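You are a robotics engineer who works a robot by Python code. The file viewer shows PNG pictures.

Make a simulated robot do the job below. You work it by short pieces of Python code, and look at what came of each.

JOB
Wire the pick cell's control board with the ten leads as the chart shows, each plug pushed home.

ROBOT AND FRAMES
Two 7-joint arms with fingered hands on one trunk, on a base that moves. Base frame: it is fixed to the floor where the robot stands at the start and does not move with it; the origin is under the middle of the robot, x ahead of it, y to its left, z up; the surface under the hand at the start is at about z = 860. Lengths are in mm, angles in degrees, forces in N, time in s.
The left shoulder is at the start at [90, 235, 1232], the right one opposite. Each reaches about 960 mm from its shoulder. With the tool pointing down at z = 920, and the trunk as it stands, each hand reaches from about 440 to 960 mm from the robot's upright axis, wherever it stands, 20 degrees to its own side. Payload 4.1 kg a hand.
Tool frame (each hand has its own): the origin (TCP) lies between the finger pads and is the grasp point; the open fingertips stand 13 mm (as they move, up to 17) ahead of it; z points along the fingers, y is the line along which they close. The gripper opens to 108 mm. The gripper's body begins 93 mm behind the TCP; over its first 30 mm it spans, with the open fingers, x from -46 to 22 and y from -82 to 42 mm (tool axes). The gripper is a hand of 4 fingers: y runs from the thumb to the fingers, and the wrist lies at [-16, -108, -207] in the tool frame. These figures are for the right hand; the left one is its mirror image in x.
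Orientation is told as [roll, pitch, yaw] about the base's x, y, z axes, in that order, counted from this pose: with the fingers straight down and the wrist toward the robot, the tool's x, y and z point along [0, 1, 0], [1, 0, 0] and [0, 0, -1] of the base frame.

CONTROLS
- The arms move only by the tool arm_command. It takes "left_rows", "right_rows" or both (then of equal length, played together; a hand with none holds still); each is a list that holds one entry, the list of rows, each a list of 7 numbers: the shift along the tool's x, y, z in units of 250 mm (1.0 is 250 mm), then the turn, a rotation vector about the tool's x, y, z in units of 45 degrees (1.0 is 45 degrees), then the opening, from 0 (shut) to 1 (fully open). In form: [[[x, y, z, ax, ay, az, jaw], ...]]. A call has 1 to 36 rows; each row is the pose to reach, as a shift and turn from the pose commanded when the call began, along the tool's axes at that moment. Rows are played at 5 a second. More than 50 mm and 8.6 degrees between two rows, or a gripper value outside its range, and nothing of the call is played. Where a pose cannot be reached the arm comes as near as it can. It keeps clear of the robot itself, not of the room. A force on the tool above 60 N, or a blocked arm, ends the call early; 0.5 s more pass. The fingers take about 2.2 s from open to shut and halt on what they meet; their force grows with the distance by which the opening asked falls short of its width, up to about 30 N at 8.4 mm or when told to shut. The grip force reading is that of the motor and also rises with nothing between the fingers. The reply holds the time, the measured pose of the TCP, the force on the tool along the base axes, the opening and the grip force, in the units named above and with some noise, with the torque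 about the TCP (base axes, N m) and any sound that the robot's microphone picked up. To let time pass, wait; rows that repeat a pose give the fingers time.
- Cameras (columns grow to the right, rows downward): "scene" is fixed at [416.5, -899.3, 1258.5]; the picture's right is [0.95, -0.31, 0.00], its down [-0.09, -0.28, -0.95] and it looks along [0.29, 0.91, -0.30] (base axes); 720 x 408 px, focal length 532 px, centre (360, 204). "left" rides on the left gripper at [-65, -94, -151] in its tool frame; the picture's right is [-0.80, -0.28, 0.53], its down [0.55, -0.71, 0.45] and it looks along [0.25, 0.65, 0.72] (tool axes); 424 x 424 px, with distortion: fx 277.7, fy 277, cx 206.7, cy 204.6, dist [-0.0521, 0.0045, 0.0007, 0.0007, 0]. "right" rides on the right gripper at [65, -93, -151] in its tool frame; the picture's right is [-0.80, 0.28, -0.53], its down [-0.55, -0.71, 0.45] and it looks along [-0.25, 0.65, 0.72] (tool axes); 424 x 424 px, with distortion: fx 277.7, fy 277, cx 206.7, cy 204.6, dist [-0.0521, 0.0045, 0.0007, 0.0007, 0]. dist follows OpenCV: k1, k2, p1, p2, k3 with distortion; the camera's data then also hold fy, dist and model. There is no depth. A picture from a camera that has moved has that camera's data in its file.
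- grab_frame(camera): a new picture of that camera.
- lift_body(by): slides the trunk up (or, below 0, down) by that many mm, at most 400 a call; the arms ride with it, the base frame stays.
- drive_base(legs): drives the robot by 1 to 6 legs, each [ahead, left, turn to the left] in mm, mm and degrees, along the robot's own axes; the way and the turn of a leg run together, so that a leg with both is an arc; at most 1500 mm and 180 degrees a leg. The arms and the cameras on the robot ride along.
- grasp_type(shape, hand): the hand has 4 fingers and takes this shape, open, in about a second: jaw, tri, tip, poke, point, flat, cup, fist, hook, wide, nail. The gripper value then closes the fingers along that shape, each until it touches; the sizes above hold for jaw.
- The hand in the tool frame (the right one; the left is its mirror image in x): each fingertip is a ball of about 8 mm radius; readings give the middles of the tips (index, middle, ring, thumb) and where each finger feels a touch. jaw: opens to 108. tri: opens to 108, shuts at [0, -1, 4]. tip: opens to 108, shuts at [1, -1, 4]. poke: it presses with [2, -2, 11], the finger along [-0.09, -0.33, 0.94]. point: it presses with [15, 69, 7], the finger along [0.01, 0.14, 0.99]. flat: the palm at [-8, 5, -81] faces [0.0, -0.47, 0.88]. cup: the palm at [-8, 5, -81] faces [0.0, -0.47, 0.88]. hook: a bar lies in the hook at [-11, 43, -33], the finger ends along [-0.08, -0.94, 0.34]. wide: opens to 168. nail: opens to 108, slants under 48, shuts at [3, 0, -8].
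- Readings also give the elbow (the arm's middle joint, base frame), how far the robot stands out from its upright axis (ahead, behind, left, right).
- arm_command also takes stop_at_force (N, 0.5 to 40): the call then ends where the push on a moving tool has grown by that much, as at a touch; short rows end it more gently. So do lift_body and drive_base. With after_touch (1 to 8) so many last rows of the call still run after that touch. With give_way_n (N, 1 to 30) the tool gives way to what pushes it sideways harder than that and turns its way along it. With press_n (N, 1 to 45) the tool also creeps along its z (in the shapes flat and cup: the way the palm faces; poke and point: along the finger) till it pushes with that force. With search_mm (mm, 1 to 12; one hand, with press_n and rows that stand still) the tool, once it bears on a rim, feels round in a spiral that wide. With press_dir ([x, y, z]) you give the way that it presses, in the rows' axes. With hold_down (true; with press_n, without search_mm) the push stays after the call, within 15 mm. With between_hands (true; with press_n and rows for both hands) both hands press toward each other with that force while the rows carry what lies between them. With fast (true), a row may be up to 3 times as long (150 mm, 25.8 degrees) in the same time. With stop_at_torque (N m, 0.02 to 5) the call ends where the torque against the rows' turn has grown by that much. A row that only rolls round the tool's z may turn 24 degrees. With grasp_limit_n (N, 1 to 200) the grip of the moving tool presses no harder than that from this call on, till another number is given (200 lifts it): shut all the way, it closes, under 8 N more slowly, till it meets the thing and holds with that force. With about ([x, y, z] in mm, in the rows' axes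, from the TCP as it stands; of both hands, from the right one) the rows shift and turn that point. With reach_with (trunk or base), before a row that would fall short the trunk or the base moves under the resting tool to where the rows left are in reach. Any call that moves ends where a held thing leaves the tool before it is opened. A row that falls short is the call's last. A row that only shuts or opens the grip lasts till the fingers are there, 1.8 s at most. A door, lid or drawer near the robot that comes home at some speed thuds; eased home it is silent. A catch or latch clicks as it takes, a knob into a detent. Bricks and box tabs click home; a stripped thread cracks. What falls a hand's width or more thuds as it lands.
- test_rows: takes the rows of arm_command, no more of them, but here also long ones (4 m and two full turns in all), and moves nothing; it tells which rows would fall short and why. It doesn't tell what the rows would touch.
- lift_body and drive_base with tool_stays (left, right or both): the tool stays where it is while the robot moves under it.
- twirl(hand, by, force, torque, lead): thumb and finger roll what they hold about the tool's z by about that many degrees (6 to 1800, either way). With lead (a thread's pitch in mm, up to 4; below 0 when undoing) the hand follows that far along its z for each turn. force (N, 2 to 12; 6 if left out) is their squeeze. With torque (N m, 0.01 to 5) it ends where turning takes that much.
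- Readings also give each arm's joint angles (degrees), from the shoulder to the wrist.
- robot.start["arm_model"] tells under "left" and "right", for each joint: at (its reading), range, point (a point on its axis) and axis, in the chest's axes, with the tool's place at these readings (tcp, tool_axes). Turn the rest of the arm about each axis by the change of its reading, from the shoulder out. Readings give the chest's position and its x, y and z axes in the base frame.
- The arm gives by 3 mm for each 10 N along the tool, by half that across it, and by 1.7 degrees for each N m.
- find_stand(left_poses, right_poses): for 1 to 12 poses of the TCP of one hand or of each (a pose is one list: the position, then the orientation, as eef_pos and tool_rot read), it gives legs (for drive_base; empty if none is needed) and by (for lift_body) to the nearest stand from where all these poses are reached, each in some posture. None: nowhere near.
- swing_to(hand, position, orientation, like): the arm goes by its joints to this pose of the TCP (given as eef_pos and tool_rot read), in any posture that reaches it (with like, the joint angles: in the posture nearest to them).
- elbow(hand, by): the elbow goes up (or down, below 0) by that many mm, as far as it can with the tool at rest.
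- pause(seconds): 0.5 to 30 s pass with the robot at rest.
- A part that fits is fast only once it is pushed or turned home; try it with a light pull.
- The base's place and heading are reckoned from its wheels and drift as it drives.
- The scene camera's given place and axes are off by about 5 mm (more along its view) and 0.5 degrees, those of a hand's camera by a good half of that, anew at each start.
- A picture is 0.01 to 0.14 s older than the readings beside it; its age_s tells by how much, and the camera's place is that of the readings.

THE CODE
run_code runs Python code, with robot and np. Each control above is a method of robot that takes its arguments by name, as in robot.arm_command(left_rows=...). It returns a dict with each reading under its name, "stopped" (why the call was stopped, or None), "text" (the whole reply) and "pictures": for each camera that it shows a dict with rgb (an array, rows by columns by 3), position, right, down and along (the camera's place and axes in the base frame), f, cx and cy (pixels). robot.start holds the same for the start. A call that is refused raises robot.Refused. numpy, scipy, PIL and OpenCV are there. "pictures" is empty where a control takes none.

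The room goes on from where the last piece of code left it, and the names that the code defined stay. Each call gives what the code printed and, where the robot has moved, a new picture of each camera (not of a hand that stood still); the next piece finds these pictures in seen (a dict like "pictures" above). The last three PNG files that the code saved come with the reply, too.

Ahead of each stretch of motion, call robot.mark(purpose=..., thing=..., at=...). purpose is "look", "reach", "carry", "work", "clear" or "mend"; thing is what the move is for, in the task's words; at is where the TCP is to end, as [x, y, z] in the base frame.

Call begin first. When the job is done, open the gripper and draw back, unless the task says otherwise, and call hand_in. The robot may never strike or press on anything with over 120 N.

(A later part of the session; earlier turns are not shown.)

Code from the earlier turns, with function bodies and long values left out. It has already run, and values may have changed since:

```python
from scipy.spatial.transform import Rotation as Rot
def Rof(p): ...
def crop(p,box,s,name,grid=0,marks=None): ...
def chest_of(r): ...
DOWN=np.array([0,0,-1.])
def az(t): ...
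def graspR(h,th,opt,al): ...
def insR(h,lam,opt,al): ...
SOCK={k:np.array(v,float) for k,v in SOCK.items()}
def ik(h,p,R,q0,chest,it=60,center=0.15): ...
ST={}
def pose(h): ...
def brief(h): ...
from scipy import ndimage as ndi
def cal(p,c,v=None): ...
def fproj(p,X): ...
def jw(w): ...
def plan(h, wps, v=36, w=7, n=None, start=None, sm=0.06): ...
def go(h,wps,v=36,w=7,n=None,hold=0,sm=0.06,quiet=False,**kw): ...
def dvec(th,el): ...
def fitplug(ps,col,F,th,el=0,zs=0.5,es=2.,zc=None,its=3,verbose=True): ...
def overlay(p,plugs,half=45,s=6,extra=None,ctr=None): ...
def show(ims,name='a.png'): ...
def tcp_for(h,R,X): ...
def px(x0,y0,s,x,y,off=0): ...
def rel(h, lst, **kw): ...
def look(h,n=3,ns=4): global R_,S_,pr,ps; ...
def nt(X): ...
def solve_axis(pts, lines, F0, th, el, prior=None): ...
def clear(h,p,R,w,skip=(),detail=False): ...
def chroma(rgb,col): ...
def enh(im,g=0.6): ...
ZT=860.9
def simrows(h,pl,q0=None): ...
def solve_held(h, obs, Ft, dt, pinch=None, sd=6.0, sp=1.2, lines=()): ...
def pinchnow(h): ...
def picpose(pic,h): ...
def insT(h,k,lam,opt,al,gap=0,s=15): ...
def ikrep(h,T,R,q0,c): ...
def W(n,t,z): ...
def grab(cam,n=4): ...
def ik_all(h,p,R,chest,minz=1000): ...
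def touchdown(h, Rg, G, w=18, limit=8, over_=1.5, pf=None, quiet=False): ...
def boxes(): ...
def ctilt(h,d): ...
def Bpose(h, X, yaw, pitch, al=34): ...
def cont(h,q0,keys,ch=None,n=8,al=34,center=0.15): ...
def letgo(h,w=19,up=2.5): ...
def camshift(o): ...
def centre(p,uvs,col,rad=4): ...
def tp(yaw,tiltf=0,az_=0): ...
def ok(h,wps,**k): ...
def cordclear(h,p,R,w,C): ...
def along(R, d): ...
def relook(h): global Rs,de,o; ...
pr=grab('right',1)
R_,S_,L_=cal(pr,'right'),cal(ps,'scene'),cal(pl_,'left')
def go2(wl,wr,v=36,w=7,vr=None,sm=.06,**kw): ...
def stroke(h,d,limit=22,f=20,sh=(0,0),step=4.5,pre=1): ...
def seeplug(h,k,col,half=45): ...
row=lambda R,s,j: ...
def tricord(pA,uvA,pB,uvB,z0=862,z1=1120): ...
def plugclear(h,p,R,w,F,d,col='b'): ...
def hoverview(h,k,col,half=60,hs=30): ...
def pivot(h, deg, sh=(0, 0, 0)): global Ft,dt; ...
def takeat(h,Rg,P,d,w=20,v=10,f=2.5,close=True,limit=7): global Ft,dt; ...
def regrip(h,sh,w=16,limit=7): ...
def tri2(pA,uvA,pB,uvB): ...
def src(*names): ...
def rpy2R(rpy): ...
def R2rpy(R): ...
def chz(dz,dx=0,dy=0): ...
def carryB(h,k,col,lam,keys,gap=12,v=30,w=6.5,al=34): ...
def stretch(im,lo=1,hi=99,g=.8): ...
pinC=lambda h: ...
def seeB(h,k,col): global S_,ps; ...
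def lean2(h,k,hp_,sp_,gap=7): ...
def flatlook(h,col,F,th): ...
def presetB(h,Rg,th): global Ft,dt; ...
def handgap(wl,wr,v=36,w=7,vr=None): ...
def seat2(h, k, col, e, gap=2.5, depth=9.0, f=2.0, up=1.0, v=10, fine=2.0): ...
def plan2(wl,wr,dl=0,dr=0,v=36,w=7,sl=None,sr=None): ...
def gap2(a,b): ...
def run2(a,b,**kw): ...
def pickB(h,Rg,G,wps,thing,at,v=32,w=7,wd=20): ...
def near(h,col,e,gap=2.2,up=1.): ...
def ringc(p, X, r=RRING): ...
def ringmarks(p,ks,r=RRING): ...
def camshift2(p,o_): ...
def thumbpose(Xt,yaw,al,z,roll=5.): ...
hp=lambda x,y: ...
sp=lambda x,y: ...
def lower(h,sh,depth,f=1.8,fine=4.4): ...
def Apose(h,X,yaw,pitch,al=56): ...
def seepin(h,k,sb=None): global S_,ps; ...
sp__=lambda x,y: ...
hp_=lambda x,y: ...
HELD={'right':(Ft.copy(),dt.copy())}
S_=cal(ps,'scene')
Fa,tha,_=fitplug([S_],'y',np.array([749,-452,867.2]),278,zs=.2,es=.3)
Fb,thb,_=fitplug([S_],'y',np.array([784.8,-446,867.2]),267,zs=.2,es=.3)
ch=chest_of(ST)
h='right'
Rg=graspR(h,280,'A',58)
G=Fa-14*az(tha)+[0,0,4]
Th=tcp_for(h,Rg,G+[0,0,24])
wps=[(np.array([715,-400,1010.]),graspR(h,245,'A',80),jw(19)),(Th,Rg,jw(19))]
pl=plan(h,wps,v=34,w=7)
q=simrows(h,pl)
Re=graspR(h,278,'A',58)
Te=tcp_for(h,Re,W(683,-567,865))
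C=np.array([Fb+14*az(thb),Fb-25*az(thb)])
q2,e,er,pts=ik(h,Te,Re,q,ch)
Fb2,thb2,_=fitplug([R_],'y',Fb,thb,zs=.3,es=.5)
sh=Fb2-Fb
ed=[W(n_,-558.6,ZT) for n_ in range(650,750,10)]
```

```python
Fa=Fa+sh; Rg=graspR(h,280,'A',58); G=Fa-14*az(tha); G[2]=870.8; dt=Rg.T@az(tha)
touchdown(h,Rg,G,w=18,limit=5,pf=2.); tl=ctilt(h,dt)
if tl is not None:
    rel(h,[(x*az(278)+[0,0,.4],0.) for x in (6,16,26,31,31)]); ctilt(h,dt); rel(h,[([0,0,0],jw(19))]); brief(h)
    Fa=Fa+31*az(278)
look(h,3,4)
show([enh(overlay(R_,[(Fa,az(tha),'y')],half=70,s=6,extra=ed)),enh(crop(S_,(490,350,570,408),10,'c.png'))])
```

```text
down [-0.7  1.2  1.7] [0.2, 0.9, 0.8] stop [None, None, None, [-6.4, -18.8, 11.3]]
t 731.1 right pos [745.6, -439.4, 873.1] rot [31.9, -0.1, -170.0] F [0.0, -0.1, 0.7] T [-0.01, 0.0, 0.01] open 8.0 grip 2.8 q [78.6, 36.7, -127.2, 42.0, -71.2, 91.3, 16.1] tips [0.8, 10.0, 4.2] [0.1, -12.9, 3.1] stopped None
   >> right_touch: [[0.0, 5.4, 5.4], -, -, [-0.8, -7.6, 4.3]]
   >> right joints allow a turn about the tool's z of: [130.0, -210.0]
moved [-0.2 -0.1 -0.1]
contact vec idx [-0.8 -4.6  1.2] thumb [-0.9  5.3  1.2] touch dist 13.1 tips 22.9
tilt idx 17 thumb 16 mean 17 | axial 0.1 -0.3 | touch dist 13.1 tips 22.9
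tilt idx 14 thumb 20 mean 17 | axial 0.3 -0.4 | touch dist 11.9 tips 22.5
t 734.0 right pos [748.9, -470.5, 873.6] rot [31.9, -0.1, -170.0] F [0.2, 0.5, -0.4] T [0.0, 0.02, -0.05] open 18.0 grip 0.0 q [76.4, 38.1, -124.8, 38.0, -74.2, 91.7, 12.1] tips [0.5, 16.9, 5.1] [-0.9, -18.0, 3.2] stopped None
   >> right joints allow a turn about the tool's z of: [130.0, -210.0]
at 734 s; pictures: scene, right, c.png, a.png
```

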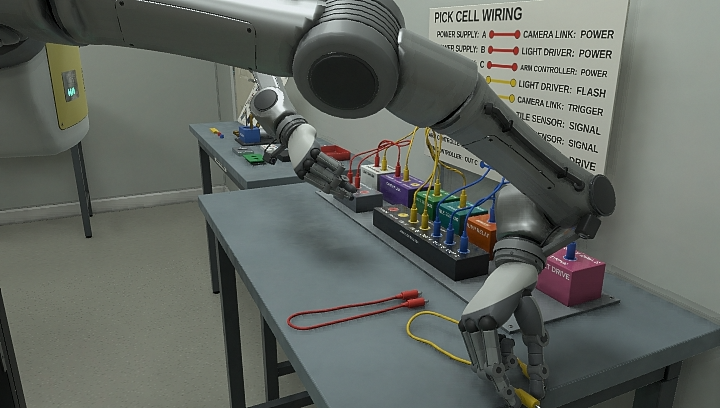

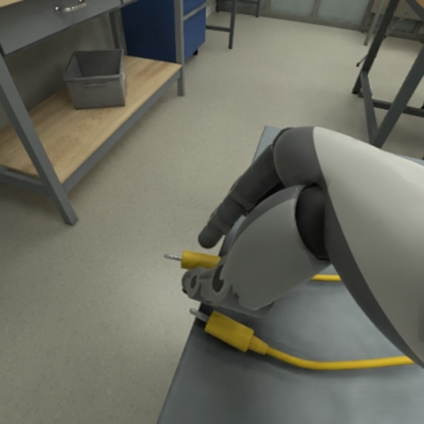

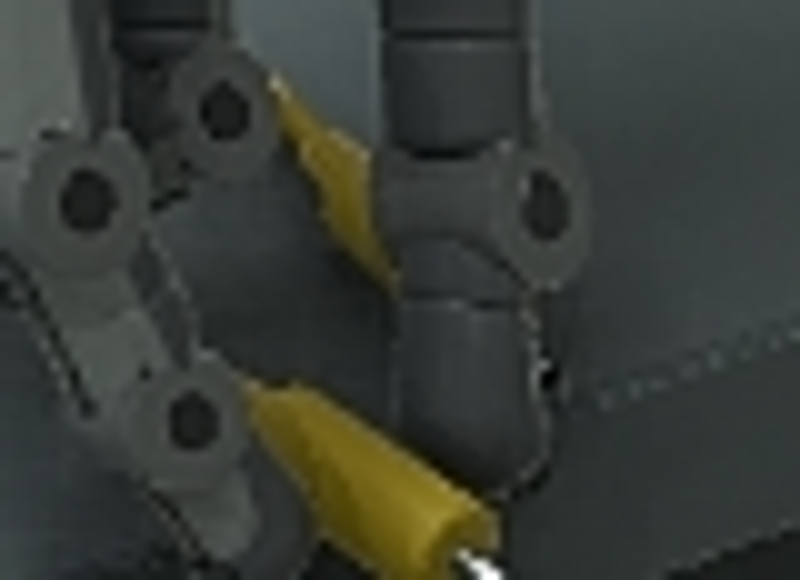

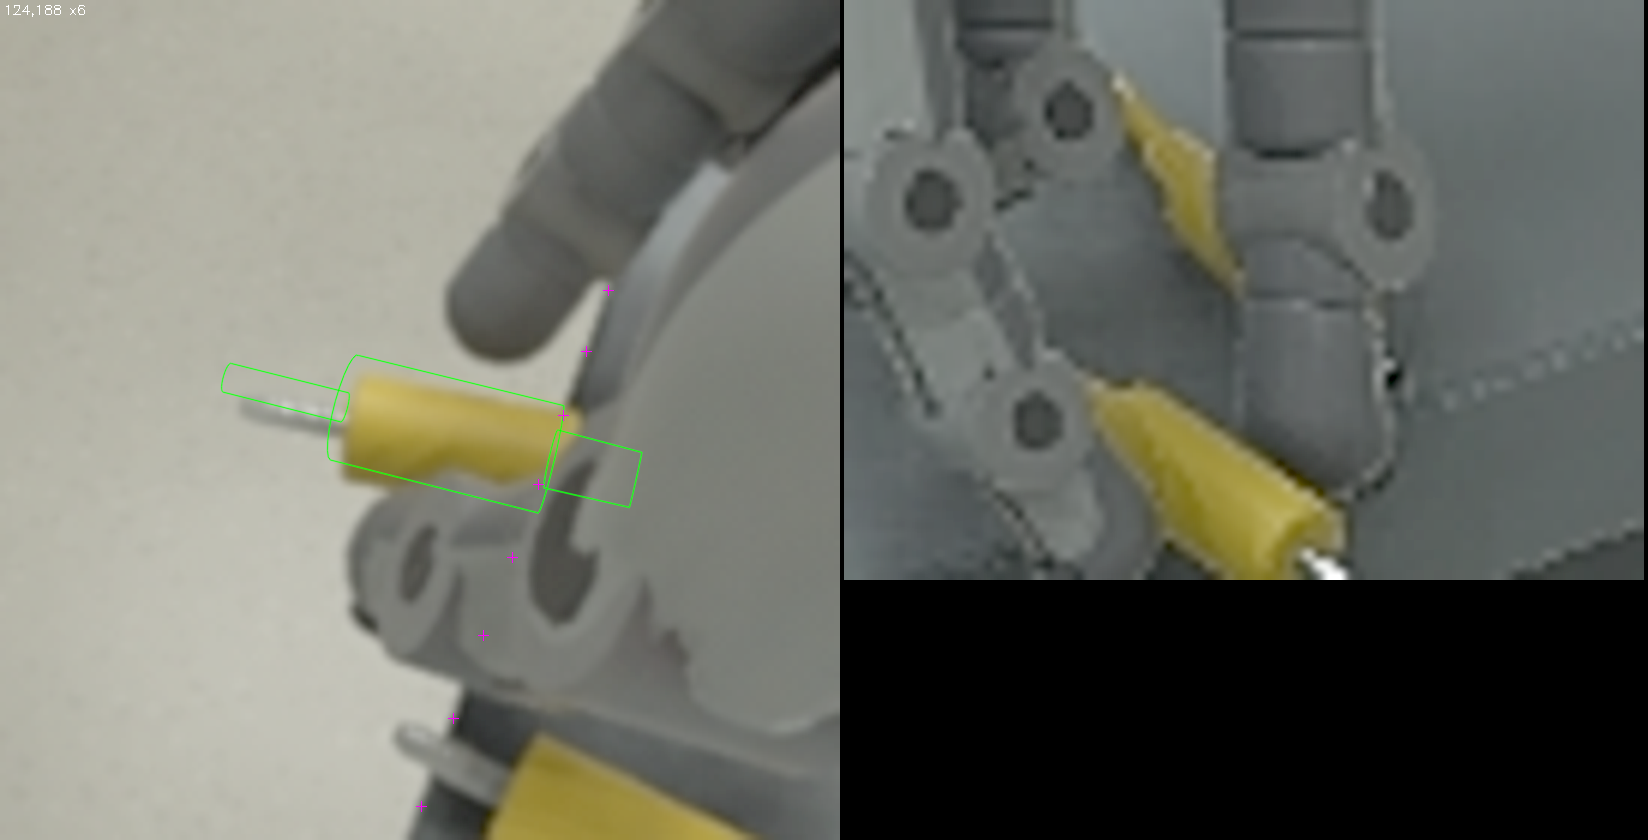

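```python
hp_=lambda x,y:px(124,188,6,x,y); sp__=lambda x,y:px(490,350,10,x,y,844)
F,th,el=solve_axis([(R_,14.7,hp_(236,408),.5),(R_,0,hp_(350,426),.4),(R_,-25,hp_(572,462),.7),(S_,0,sp__(1300,552)+fproj(S_,Fb+sh)[0]-fproj(S_,Fb)[0],.8),(S_,-35,sp__(1100,395)+fproj(S_,Fb+sh)[0]-fproj(S_,Fb)[0],1.)],[],Fa,283,0,prior=lambda F,d:[((F-22*d)[2]-867.)/.8])
d=dvec(th,el); print(nt(F),nt(F-15*d))
p,R=picpose(pr,h); c=np.array(ST[h+'_fingertips']); m=p+R@(c[0]+c[3])/2; v=m-F; print('s',v@d,'off',v-(v@d)*d)
show([enh(overlay(R_,[(F,d,'y')],half=70,s=6,extra=ed))])
```

```text
F [ 754.5 -485.   866.6] th,el [284.   -2.7] sd [0.4 0.3 0.6 1.2 1.7] res [-1.3 -0.8  0.7  0.8 -2.5  1.2 -1.9  0.5 -5.1 -2.2  0.8]
[ 683.5 -580.8  866.6] [ 681.9 -565.9  867.3]
s -14.078713037400275 off [-2.2 -0.7  3.6]
at 734 s; pictures: a.png
```

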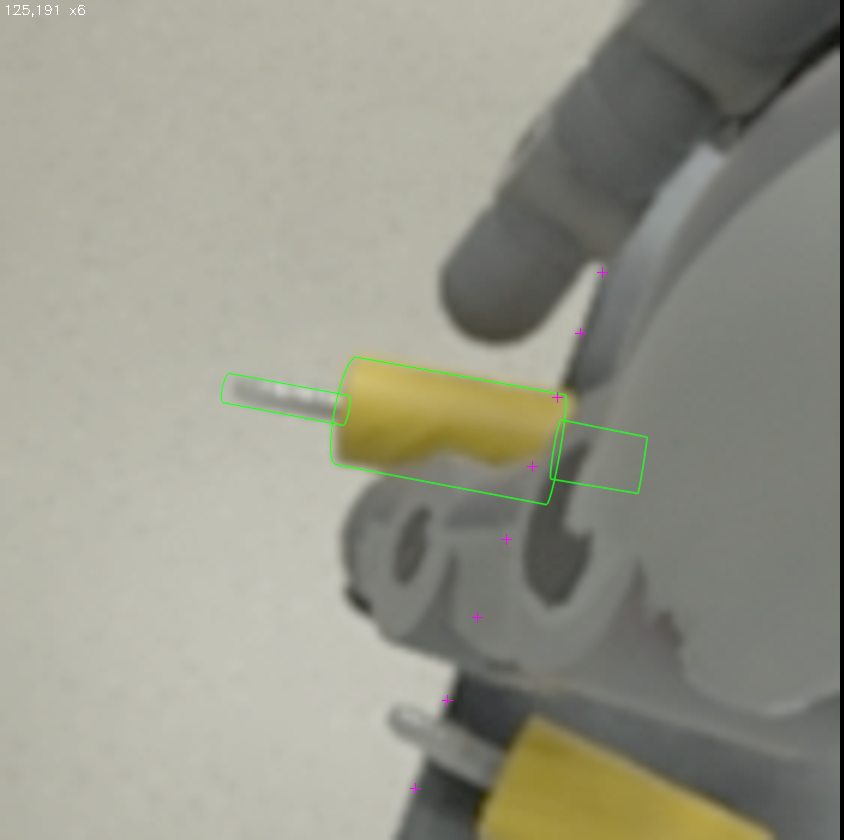

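```python
rel(h,[([1,.2,-z],jw(19)) for z in (2.2,4.4,6.5)],stop_at_force=2.5); brief(h)
rel(h,[([0,0,0],0.)]*2,grasp_limit_n=12); brief(h); ctilt(h,dt)
look(h,3,2)
show([enh(overlay(R_,[(F,d,'y')],half=70,s=6,extra=ed)),enh(crop(S_,(490,350,570,408),10,'c.png'))])
```

```text
t 735.0 right pos [750.6, -471.3, 866.9] rot [31.9, -0.1, -170.1] F [0.3, -0.3, 0.2] T [-0.03, 0.0, 0.0] open 18.2 grip 0.1 q [75.6, 37.2, -124.7, 36.2, -74.1, 91.6, 11.5] tips [0.5, 16.9, 5.1] [-0.9, -18.0, 3.2] stopped None
   >> right_touch: [-, -, -, [-8.1, -18.4, 3.0]]
   >> right joints allow a turn about the tool's z of: [130.0, -210.0]
t 736.5 right pos [750.5, -471.2, 866.8] rot [31.9, -0.1, -170.0] F [-0.3, -0.5, -0.8] T [0.0, -0.01, -0.02] open 8.6 grip 5.9 q [75.6, 37.3, -124.7, 36.3, -74.2, 91.6, 11.5] tips [1.2, 10.9, 4.2] [-0.1, -12.6, 3.4] stopped None
   >> right_touch: [[1.8, 4.6, 3.8], -, -, [1.5, -6.9, 1.7]]
   >> right joints allow a turn about the tool's z of: [130.0, -210.0]
tilt idx -6 thumb -22 mean -14 | axial 0.5 0.3 | touch dist 11.7 tips 23.5
at 736 s; pictures: scene, right, c.png, a.png
```

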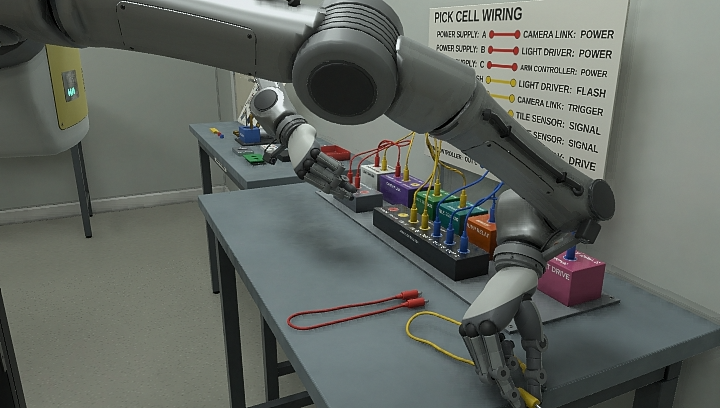

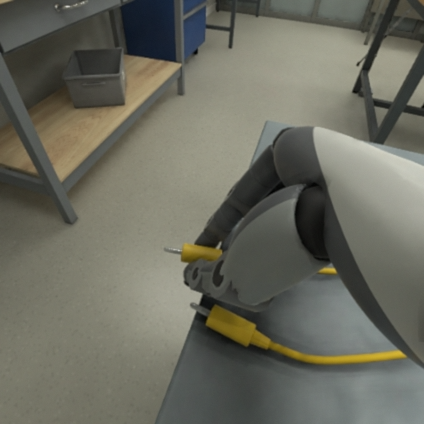

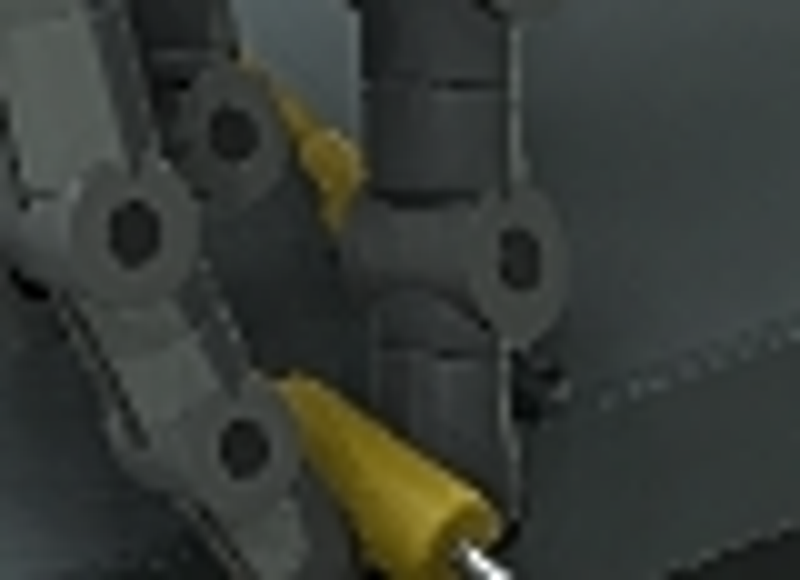

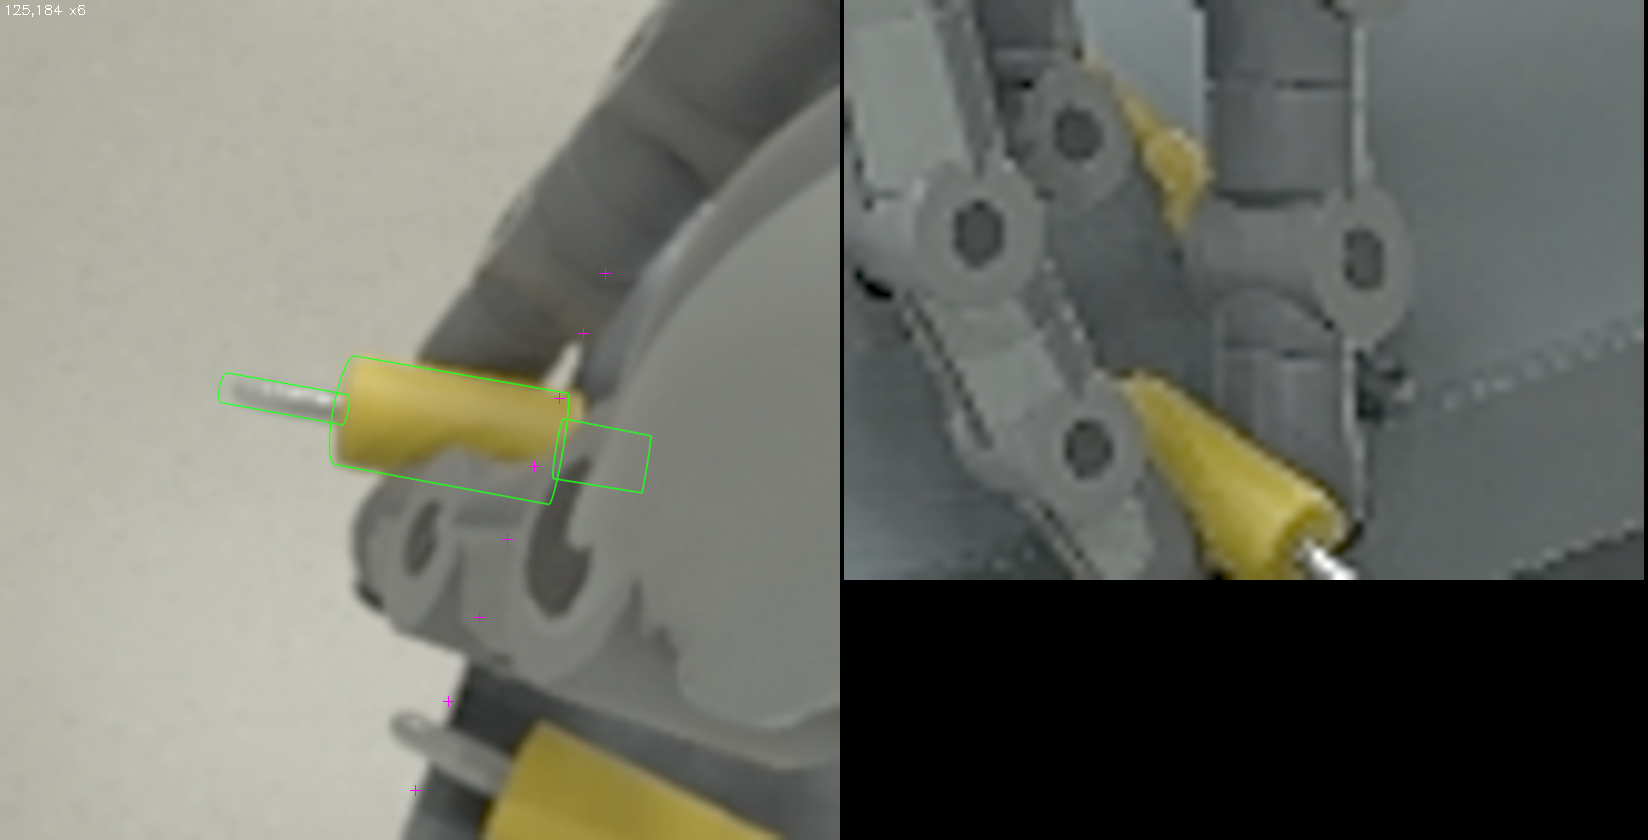

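```python
hp_=lambda x,y:px(125,184,6,x,y); PP=picpose(pr,h); Ft=PP[1].T@(F-PP[0])
Ft,dt=solve_held(h,[(R_,PP,14.7,hp_(226,389),.5),(R_,PP,0,hp_(346,411),.4),(R_,PP,-25,hp_(574,446),.7)],Ft,dt,pinch=pinchnow(h)); print('s',(pinchnow(h)-Ft)@dt)
p,R=pose(h)
w1=[(p+[0,0,22],R,0.)]+[Apose(h,X,y,pt,58)+(0.,) for X,y,pt in [((728,-425,985),256,22),((702,-378,1085),224,44)]]
w2=[Apose(h,X,y,pt,58)+(0.,) for X,y,pt in [((682,-325,1190),200,57),((685,-240,1222),194,58)]]
simrows(h,plan(h,w1+w2,v=26,w=6))
if ok(h,w1+w2,v=26,w=6):
    robot.mark(purpose='carry',thing='last yellow lead, so that its other plug hangs for the left hand',at=[float(x) for x in w2[-1][0]])
    go(h,w1,v=24,w=5.5,grasp_limit_n=13); ctilt(h,dt)
    pr=grab(h,1); R_=cal(pr,h); p,R=picpose(pr,h); show([enh(overlay(R_,[(p+R@Ft,R@dt,'y')],half=60,s=7))])
```

```text
F [12.7 -2.5  8.9] d [ 84.1 -11.1  52.9] dang [0.2 4.9] sd [0.4 0.6 1.  3.3 2.1] res [-0.4  0.2  1.4 -0.2 -1.9  0.1  0.   0.8 -0.  -0.1 -0.2  0.   0.6  0.1]
s -12.701459569633288
sim: q [95, 89, -95, 107, -38, 49, 84] worst 0 minmarg 14 arm 20 maxstep 6 elbow [ 372. -566. 1432.]
23 rows: every row is in reach
t 741.0 right pos [701.1, -376.5, 1087.1] rot [-12.0, -0.1, 133.9] F [0.0, -0.1, -0.3] T [-0.02, 0.03, 0.01] open 7.8 grip 5.7 q [80.9, 77.0, -98.6, 74.3, -36.1, 85.3, 42.8] tips [0.7, 10.4, 4.3] [-0.1, -12.6, 3.4] stopped None
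   >> right_touch: [[2.2, 5.3, 3.2], -, -, [1.0, -6.4, 1.3]]
   >> right joints allow a turn about the tool's z of: [110.0, -230.0]
   err [-0.5  0.9 -1.4] ang 0.1
tilt idx -19 thumb -21 mean -20 | axial 1.2 -0.9 | touch dist 11.9 tips 23.0
at 742 s; pictures: scene, right, a.png
```

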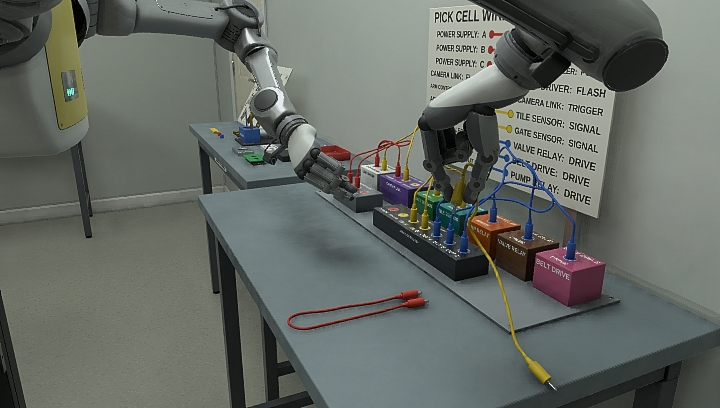

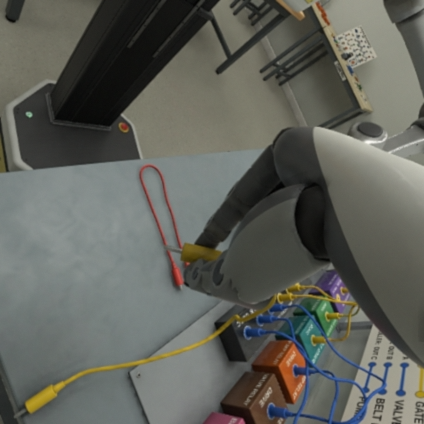

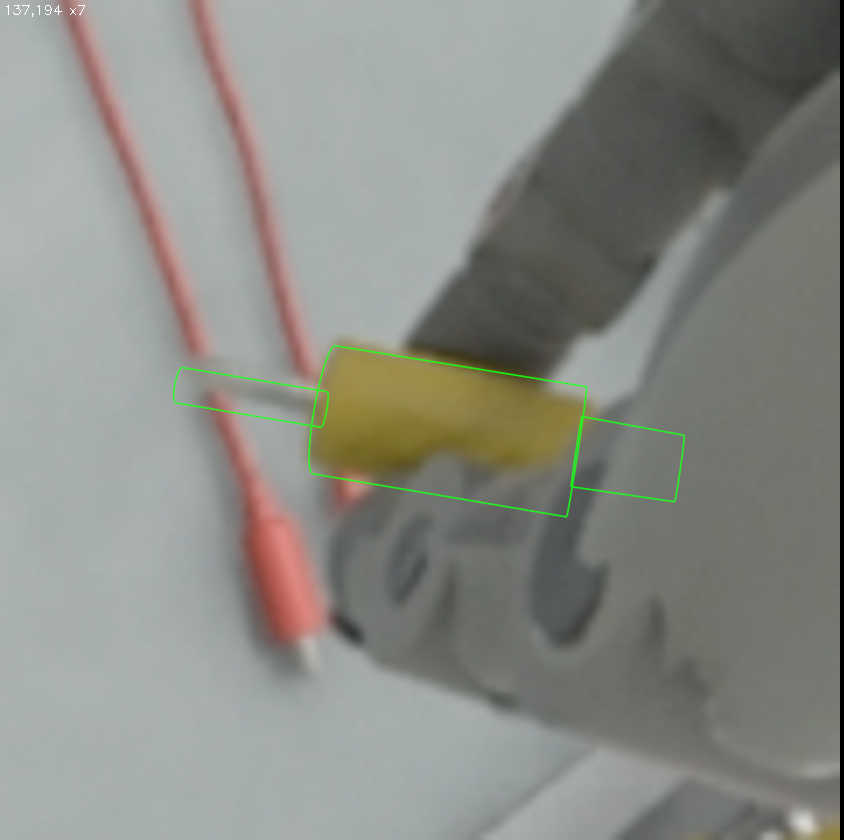

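```python
HELD['right']=(Ft.copy(),dt.copy())
Rl=insR('left',150,'A',56); wl=[(tcp_for('left',Rl,[650,-165,975]),Rl,jw(24))]
a,b=plan2(wl,w2,dl=2,v=22,w=5); print(len(a),min(gap2(a,b)))
run2(a,b); ctilt('right',dt)
```

```text
12 180
12 rows every row is in reach
t 746.2 left pos [648.1, -162.1, 976.4] rot [55.8, 0.1, -120.0] F [-0.3, 0.1, -0.9] T [0.01, 0.03, 0.01] open 24.6 grip 0.1 q [84.9, 29.1, -114.5, 105.4, -39.1, -25.6, 60.5] tips [0.4, 20.2, 3.6] [0.3, -20.3, 2.9] stopped None
   >> right_touch: [[2.1, 5.1, 2.2], -, -, [0.7, -7.4, 1.1]]
   >> left joints allow a turn about the tool's z of: [70.0, -150.0]
   >> right joints allow a turn about the tool's z of: [40.0, -290.0]
t 746.2 right pos [683.8, -240.4, 1227.9] rot [-26.3, 0.0, 104.0] F [-0.2, 0.0, -0.4] T [0.0, 0.01, 0.02] open 8.8 grip 5.7 q [94.0, 89.1, -92.4, 107.1, -39.0, 49.8, 85.4] tips [0.7, 10.4, 4.3] [-0.1, -12.6, 3.4] stopped None
   >> right_touch: [[2.1, 5.1, 2.2], -, -, [0.7, -7.4, 1.1]]
   >> left joints allow a turn about the tool's z of: [70.0, -150.0]
   >> right joints allow a turn about the tool's z of: [40.0, -290.0]
tilt idx -25 thumb -25 mean -25 | axial 0.7 -1.1 | touch dist 12.6 tips 23.0
at 746 s; pictures: scene, right, left
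```

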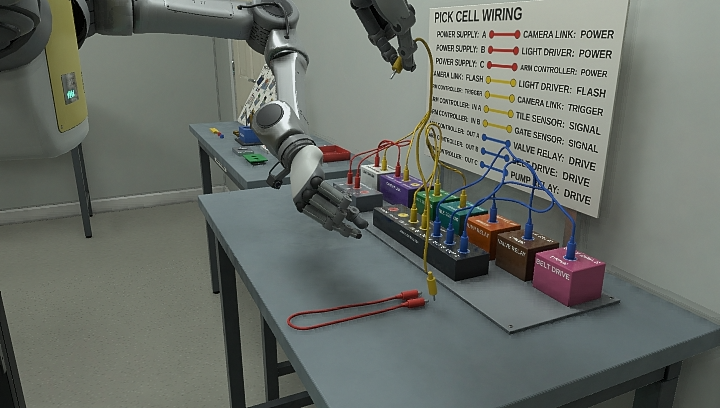

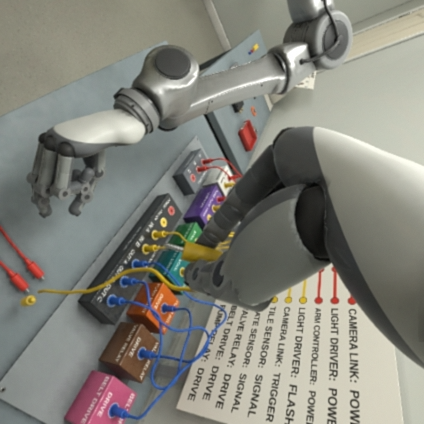

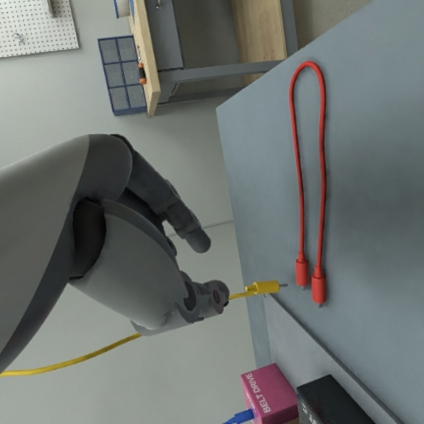

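```python
def cen(p,box,col='y'):
    m=chroma(p['rgb'],col)[box[1]:box[3],box[0]:box[2]]; m=ndi.binary_opening(m>.5,np.ones((4,4)))*m; yy,xx=np.mgrid[box[1]:box[3],box[0]:box[2]]; return np.array([(m*xx).sum(),(m*yy).sum()])/m.sum()
for i in range(8):
    q_=grab('left',1); print(cen(q_,(235,250,310,330)))
h='left'; look(h,2,2)
show([enh(crop(R_,(230,260,300,320),12,'c.png')),enh(crop(S_,(412,262,452,306),16,'c.png'))])
```

```text
[275.3 313.6]
[263.9 288.6]
[269.2 295.5]
[272.  303.6]
[268.  295.3]
[270.3 297.7]
[271.9 297.7]
[268.6 297.5]
at 753 s; pictures: c.png, a.png
```

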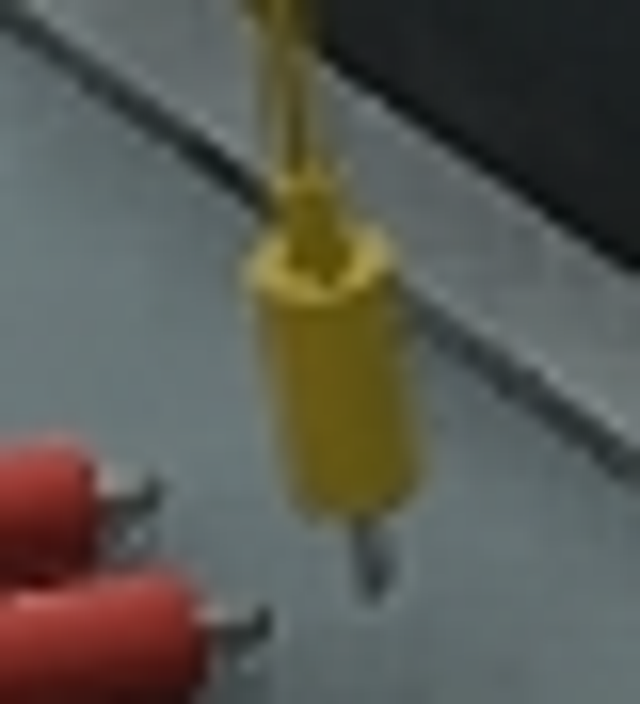

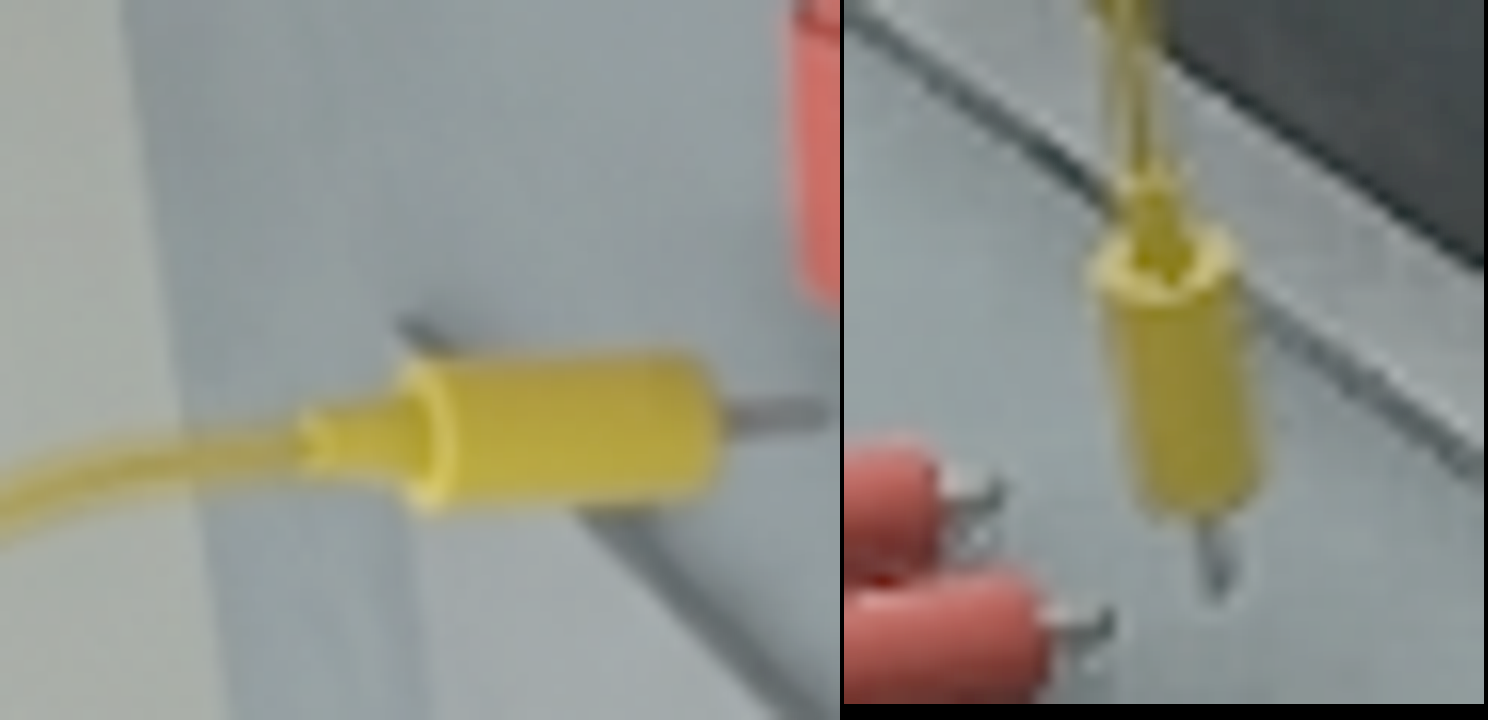

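```python
hp_=lambda x,y:px(230,260,12,x,y); sp__=lambda x,y:px(412,262,16,x,y,844)
F,th,el=solve_axis([(R_,14.7,hp_(830,412),.6),(R_,0,hp_(695,422),.5),(R_,-25,hp_(425,435),.5),(S_,14.7,sp__(1217,600),.6),(S_,0,sp__(1203,490),.5),(S_,-25,sp__(1162,265),.5)],[],np.array([745,-220,905.]),0,-80)
d=dvec(th,el); P=F-16*d; print(d,P)
Rl=insR('left',150,'A',56); Rg=Rot.align_vectors([d],[DOWN])[0].as_matrix()@Rl; print(R2rpy(Rg))
T=tcp_for(h,Rg,P); print(clear(h,T,Rg,24,detail=True))
Tp=T+28*az(150)+[0,0,6]; print(ok(h,[(Tp,Rg,jw(26)),(T,Rg,jw(26))]),gap2([(T,Rg,0)],[pose('right')+(0,)]))
for FF in [(733,-190),(733,-224)]: print(cordclear(h,T,Rg,26,np.array([[FF[0]+10,FF[1],867],[FF[0]-40,FF[1],867]]))[0]-4)
```

```text
F [ 748.9 -231.   883.4] th,el [ 16.8 -76.6] sd [0.4 0.4 0.3 6.6 1. ] res [ 0.2  1.  -2.   0.9 -0.3  0.9 -0.6  2.  -1.5  0.6 -0.7  1.7]
[ 0.2  0.1 -1. ] [ 745.4 -232.1  898.9]
[  65.2    9.7 -119.2]
(26.0, 'table', [-1.0, 19.0, 2.0])
6 rows: every row is in reach
True [198]
28.4
24.1
at 756 s; pictures: scene, right
```

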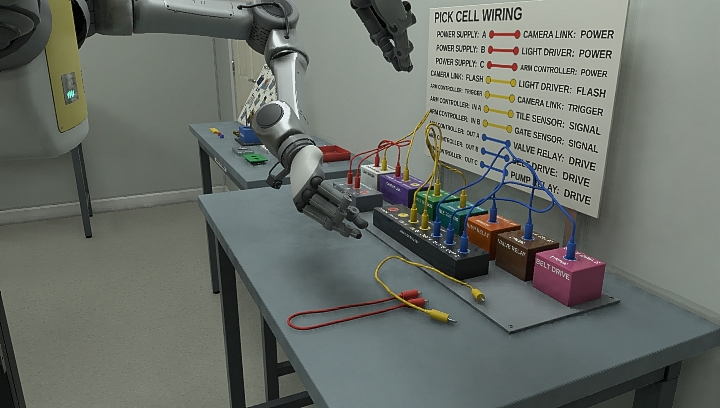

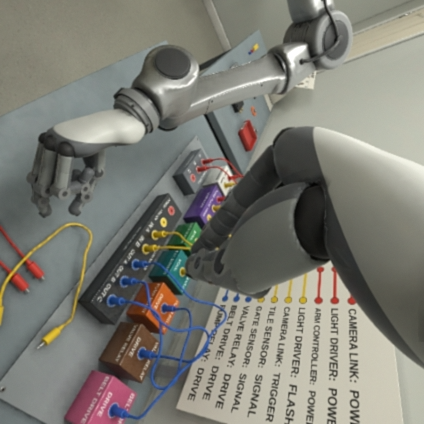

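```python
pl_=grab('left',4); prr=grab('right',4); ps=grab('scene',8); S_=cal(ps,'scene'); RL=cal(pl_,'left'); RR_=cal(prr,'right')
show([enh(crop(S_,(365,245,500,335),10,'c.png',grid=10))],'a.png')
show([enh(crop(RL,(230,180,424,424),4,'c.png',grid=20)),enh(crop(RR_,(0,210,120,370),6,'c.png',grid=20))],'b.png')
print(robot.grab_frame(camera='scene')['text'])
```

```text
taken
at 756 s; pictures: a.png, c.png, b.png
```

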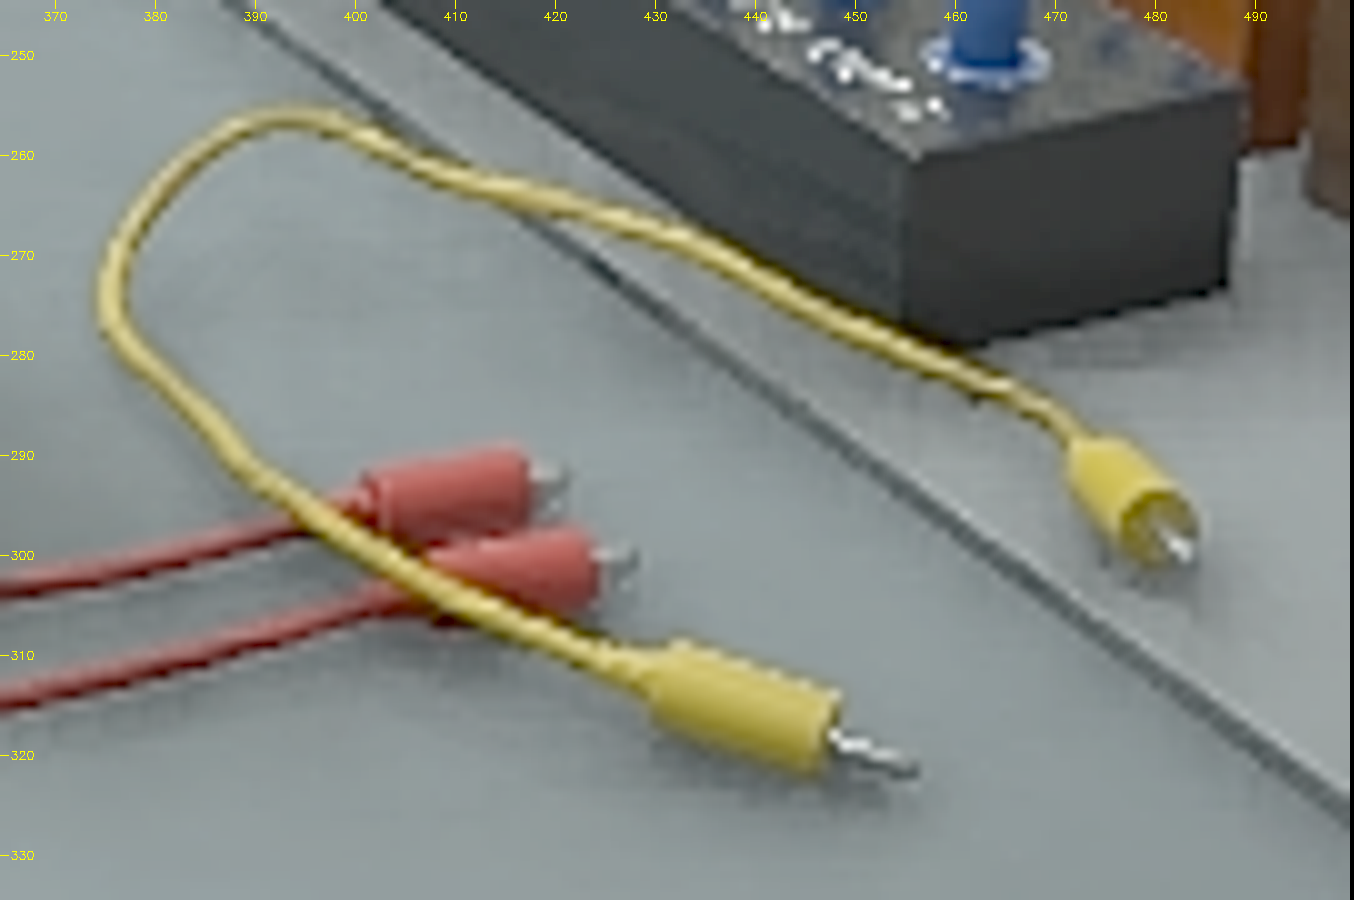

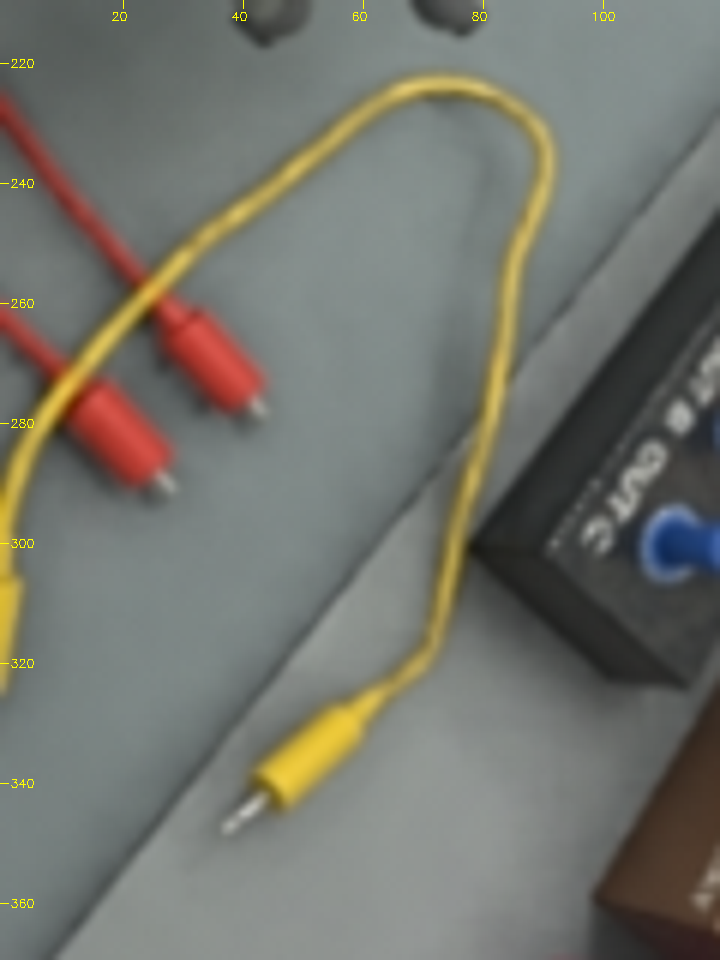

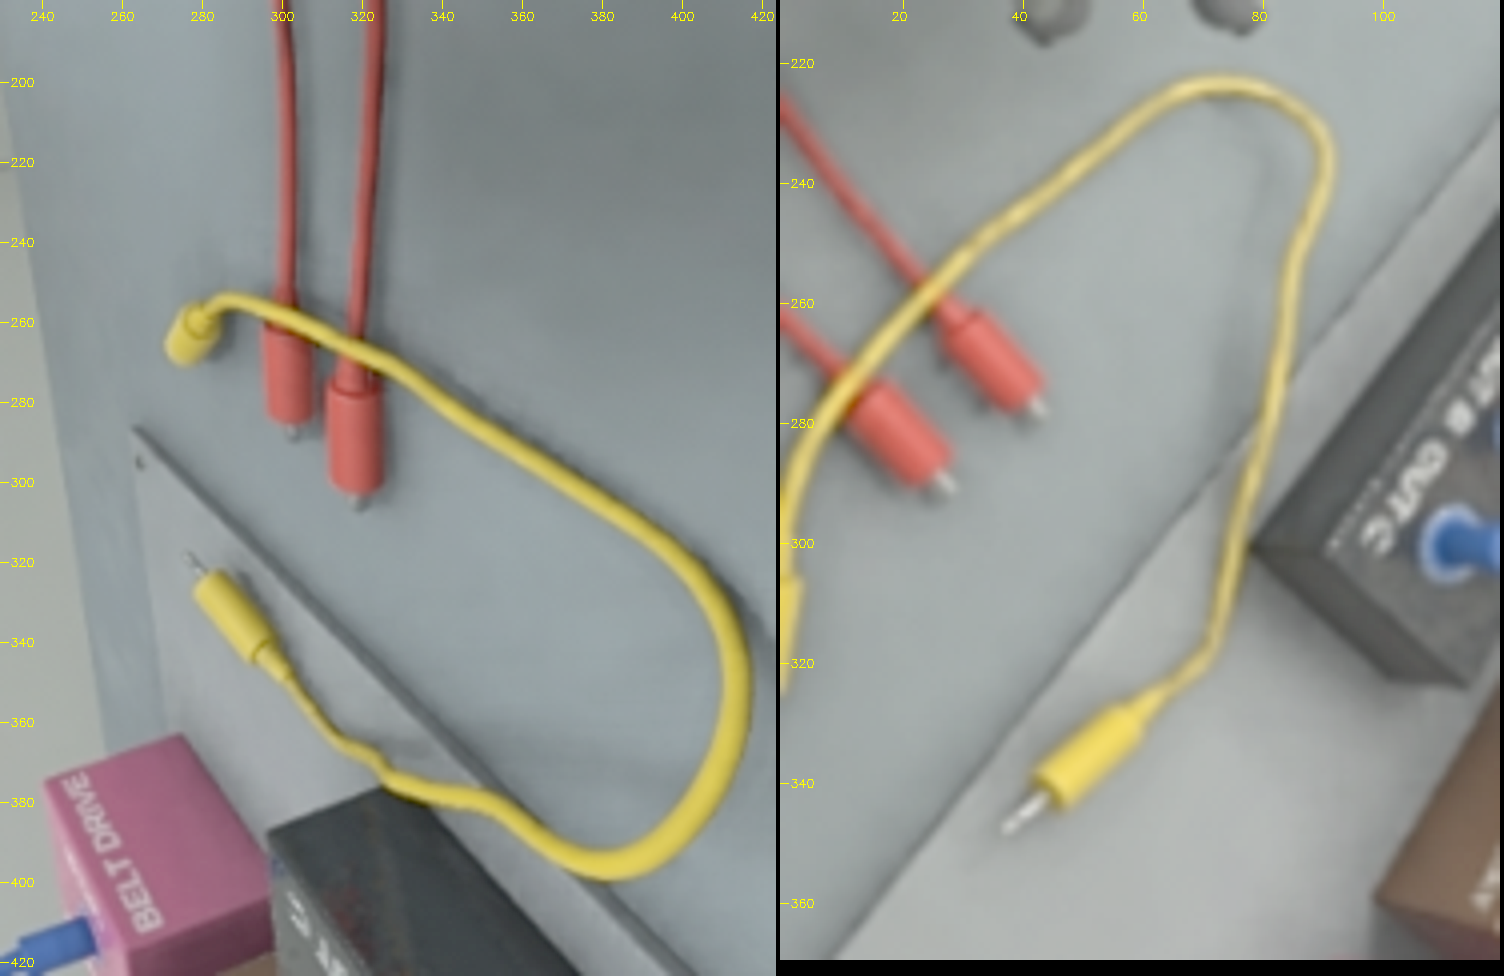

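```python
F1,th1,el1=solve_axis([(S_,14.7,px(365,245,10,920,770),.4),(S_,0,px(365,245,10,825,733),.4),(S_,-25,px(365,245,10,668,677),.5),(RL,-25,px(230,180,4,203,322),.7),(RL,0,px(230,180,4,182,350),.7)],[],np.array([745,-285,867.]),305,0,prior=lambda F,d:[(F[2]-867.2)/.5])
F2,th2,el2=solve_axis([(S_,14.7,px(365,245,10,1188,555),.4),(S_,0,px(365,245,10,1160,530),.4),(RL,-25,px(230,180,4,262,650),.7),(RL,0,px(230,180,4,208,583),.7),(RR_,0,px(0,210,6,1052,790,780),.7),(RR_,14.7,px(0,210,6,1002,832,780),.7)],[],np.array([820,-285,872.]),262,0,prior=lambda F,d:[(F[2]-872.1)/.8])
print(nt(F1),nt(F2)); ch=chest_of(ST)
for hh in ['left','right']:
    Rg=graspR(hh,th1,'B',34); T=tcp_for(hh,Rg,F1-15*az(th1)+[0,0,3]); r=ik_all(hh,T,Rg,ch)[:2]; print(hh,clear(hh,T,Rg,19,('table',),detail=True),[(a,b,int(c[2])) for a,b,c in r])
for hh,kk,lams in [('left','CT',[175,190,205]),('left','AT',[170,190]),('right','AT',[160,180,200]),('right','CT',[200,230])]:
  for lam in lams:
    T,Ri=insT(hh,kk,lam,'B',34,gap=0,s=15); r=ik_all(hh,T,Ri,ch)[:1]; print(hh,kk,lam,clear(hh,T,Ri,16,skip=('ctrl' if kk=='AT' else 'C',),detail=True),r and r[0][:2])
```

```text
F [ 747.1 -283.3  867.8] th,el [317.1  -7.1] sd [0.4 0.6 0.3 2.1 1.5] res [ 0.6 -0.1 -0.1  0.9 -1.2  0.8 -0.8  1.4  1.4 -0.3  1.3]
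F [ 816.3 -256.2  876.6] th,el [258.4  10.3] sd [0.4 0.5 0.4 2.5 1.9] res [ 0.4  1.3 -0.6  0.1  2.2  0.5  1.8  1.9 -2.1  0.3 -1.5  0.5  5.6]
[ 702.9 -379.9  867.8] [ 775.1 -362.2  876.6]
left (46.8, 'board', [-1.0, -24.0, 5.0]) [(33, [68, 10, -100, 70, 32, 6, -28], 1142), (32, [63, 9, -94, 61, -11, 13, 8], 1114)]
right (47.5, 'board', [1.0, 22.0, 5.0]) [(34, [32, 55, -77, 110, -26, -62, 36], 1099), (34, [46, 58, -96, 110, -25, -66, 50], 1157)]
left CT 175 (-5.8, 'cordCF', [-7.0, 35.0, -34.0]) (40, [88, 33, -107, 69, -124, 74, -14])
left CT 190 (0.1, 'plugCF', [-5.0, 29.0, -20.0]) (35, [89, 26, -111, 57, -113, 80, -10])
left CT 205 (6.5, 'plugCF', [-4.0, 26.0, -14.0]) (27, [86, 19, -108, 41, -108, 88, -9])
left AT 170 (10.0, 'plugAIA', [-1.0, -22.0, 5.0]) (34, [93, 19, -112, 77, -120, 81, 1])
left AT 190 (6.1, 'plugAIA', [-0.0, -21.0, -24.0]) (27, [92, 12, -112, 61, -107, 88, 5])
right AT 160 (11.4, 'plugAIA', [4.0, 26.0, -14.0]) (8, [86, -11, -108, 44, 78, -101, -164])
right AT 180 (2.6, 'plugAIA', [5.0, 29.0, -20.0]) (20, [92, -3, -109, 46, -109, 88, -5])
right AT 200 (-5.4, 'cordAIA', [7.0, 35.0, -34.0]) (29, [94, 6, -109, 65, -120, 79, -8])
right CT 200 (9.9, 'plugCF', [1.0, -22.0, 5.0]) []
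right CT 230 (16.4, 'plugCF', [1.0, -22.0, 5.0]) (17, [90, -6, -102, 32, -121, 51, -49])
at 756 s; pictures: none, as the robot has not moved
```

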